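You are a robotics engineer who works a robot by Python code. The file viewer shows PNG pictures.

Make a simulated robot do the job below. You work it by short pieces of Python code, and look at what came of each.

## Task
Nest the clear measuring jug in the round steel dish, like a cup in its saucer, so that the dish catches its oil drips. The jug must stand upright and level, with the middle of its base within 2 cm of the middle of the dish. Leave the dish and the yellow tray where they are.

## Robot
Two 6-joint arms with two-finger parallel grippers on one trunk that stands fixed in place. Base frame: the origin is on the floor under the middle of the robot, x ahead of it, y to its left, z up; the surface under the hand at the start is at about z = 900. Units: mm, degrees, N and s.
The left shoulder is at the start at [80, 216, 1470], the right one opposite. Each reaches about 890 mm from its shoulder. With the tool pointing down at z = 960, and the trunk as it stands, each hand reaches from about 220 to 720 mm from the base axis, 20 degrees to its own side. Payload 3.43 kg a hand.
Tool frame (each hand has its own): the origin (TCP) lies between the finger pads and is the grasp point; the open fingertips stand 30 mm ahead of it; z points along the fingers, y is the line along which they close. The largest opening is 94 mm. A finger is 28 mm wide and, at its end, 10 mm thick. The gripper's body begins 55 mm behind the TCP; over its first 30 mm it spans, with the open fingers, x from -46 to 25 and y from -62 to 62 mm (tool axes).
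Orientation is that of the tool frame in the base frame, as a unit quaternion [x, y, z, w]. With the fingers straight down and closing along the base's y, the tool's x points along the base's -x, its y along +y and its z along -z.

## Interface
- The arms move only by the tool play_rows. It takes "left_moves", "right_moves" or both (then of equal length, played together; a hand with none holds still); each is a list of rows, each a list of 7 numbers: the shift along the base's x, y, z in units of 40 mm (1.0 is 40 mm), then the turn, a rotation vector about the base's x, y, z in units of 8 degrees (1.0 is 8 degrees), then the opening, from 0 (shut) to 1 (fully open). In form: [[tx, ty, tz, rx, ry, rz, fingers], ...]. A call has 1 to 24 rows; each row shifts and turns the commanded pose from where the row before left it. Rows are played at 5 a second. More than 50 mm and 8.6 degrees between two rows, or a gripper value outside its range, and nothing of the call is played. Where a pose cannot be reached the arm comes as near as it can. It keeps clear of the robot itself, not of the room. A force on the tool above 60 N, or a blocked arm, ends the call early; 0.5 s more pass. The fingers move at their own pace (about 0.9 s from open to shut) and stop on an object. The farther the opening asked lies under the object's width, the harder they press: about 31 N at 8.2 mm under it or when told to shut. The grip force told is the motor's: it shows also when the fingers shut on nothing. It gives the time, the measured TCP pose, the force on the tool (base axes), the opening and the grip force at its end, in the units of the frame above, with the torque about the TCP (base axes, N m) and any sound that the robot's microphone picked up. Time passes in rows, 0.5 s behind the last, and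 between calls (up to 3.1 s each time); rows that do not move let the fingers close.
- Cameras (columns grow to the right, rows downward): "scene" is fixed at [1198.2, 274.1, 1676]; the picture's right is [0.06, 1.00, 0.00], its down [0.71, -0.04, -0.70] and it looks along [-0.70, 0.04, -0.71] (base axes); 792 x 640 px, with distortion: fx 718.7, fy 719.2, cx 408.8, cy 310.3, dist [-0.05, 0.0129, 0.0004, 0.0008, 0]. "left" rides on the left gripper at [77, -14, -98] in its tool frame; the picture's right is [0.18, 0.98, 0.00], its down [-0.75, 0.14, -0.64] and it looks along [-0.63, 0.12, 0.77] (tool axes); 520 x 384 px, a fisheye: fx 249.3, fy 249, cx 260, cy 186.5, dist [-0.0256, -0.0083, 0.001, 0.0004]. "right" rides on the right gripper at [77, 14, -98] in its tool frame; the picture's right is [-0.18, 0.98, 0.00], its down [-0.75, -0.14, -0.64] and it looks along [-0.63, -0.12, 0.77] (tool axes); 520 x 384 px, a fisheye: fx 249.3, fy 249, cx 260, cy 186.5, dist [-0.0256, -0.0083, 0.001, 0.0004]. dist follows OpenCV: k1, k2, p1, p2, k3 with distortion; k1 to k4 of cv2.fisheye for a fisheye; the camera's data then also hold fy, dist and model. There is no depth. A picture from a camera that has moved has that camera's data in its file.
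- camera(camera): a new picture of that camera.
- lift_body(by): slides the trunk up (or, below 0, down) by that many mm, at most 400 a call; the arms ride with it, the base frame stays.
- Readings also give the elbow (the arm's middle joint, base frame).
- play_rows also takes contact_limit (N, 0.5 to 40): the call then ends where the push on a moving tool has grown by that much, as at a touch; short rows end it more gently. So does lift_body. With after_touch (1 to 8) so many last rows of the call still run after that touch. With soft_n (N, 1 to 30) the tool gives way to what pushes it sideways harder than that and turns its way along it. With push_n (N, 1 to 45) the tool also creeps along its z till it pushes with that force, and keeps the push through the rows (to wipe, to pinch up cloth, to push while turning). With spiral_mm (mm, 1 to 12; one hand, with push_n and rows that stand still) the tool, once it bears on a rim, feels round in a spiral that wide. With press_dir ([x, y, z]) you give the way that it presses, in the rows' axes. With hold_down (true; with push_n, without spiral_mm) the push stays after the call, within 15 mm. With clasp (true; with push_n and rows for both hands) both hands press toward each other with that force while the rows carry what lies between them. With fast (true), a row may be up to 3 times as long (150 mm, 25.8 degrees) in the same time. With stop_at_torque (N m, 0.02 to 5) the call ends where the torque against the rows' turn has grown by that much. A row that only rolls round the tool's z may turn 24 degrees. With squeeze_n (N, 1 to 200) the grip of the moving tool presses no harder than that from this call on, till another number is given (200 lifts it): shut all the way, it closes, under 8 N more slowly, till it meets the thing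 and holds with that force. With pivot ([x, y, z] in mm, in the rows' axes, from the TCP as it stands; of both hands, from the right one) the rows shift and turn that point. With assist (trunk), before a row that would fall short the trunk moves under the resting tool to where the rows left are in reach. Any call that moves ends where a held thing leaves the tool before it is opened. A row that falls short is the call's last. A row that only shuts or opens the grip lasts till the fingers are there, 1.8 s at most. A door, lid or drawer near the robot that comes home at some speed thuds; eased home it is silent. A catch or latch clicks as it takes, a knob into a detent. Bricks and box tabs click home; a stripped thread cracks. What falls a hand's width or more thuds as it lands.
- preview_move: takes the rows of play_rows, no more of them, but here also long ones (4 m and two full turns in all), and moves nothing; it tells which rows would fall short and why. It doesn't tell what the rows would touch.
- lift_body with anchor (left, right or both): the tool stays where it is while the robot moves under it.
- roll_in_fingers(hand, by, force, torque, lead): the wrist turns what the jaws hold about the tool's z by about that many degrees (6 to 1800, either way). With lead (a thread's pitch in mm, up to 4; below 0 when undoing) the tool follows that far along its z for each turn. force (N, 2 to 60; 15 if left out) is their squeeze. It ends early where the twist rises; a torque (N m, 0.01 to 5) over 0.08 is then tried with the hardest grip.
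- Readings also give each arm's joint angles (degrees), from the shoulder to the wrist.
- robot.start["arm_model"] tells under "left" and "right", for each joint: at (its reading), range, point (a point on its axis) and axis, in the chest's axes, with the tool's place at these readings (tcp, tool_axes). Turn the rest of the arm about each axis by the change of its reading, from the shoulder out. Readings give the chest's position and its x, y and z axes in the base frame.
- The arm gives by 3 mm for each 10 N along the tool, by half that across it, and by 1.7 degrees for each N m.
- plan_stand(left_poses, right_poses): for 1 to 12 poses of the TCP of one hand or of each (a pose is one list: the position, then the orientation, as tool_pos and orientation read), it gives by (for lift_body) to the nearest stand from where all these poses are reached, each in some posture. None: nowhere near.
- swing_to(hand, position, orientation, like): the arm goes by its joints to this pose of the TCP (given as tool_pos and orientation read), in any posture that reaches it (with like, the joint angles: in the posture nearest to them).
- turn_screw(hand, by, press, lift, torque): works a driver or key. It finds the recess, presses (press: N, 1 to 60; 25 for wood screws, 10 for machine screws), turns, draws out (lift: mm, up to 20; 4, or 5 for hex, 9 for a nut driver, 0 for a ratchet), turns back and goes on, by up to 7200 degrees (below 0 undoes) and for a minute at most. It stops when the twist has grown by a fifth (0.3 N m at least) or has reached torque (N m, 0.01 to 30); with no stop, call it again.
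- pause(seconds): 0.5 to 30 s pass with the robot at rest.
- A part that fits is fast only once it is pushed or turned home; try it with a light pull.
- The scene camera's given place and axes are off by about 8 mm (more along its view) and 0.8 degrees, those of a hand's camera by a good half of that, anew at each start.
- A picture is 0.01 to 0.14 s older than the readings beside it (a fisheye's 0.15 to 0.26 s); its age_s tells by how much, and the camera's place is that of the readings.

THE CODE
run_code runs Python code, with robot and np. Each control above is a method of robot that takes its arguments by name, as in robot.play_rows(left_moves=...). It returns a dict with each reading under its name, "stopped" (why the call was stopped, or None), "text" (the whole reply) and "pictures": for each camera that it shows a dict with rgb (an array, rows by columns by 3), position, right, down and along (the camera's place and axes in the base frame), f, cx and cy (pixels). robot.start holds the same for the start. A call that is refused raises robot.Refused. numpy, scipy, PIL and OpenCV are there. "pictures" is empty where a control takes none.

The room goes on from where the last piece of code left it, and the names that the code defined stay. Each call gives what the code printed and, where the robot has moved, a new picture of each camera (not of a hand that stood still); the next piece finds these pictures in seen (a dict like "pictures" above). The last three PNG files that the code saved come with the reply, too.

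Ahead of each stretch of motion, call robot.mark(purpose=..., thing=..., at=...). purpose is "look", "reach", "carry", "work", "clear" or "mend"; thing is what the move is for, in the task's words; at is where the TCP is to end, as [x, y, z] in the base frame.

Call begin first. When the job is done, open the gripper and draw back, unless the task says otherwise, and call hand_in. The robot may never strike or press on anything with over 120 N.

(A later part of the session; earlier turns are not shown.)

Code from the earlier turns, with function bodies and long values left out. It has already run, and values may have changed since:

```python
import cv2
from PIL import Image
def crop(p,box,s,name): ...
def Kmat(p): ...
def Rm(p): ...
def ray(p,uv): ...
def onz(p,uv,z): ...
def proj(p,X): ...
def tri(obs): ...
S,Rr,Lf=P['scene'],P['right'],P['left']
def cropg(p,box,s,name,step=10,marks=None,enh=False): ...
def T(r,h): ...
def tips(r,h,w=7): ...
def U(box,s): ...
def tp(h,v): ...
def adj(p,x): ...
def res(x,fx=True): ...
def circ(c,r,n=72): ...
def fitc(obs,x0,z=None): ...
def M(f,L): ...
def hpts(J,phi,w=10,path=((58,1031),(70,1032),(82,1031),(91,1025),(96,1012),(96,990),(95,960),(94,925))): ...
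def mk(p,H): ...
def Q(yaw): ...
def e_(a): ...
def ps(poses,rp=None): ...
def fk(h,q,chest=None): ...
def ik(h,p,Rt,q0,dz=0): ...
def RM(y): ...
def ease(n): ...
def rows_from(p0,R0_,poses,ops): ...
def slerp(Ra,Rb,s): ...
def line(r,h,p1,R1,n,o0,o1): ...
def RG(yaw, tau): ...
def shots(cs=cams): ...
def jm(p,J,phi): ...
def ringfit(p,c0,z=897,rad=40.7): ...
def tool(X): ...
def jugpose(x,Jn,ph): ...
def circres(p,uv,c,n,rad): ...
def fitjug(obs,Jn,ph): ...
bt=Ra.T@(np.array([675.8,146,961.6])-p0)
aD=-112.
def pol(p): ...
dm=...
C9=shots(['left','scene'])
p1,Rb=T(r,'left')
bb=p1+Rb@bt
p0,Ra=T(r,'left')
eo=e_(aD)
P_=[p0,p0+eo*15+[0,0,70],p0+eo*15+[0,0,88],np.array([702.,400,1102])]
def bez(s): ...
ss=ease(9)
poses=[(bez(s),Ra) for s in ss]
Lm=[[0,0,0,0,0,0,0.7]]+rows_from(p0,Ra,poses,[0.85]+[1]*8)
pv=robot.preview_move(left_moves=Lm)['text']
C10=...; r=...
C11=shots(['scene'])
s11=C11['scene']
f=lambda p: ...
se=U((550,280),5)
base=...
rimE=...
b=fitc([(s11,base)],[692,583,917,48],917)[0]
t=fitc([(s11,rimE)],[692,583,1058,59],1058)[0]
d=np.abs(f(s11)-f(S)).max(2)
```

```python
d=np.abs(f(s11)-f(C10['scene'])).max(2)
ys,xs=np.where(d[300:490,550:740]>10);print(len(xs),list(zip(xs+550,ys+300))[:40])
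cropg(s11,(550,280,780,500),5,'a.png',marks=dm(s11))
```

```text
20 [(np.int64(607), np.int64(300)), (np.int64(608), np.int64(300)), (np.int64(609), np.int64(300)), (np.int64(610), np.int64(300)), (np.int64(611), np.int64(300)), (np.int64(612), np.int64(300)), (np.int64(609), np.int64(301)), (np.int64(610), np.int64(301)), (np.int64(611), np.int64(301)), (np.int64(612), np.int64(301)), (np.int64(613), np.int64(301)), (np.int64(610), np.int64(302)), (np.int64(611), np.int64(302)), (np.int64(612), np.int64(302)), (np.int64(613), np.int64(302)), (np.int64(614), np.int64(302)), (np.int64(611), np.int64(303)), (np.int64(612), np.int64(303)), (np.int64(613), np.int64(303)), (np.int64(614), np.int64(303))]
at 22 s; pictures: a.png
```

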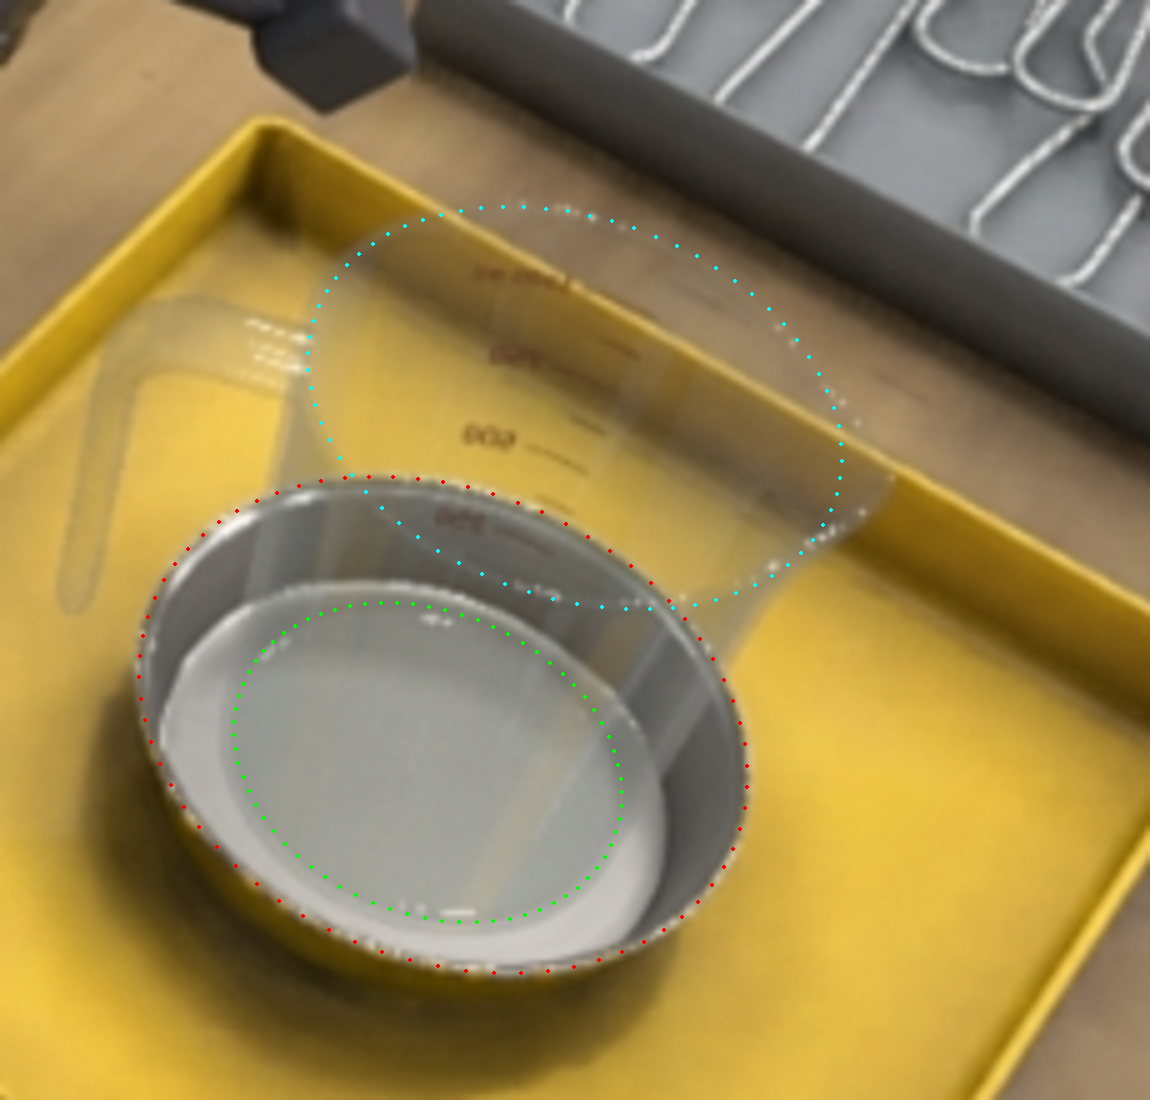

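Request:
hand_in()

```text
Handed in.
```

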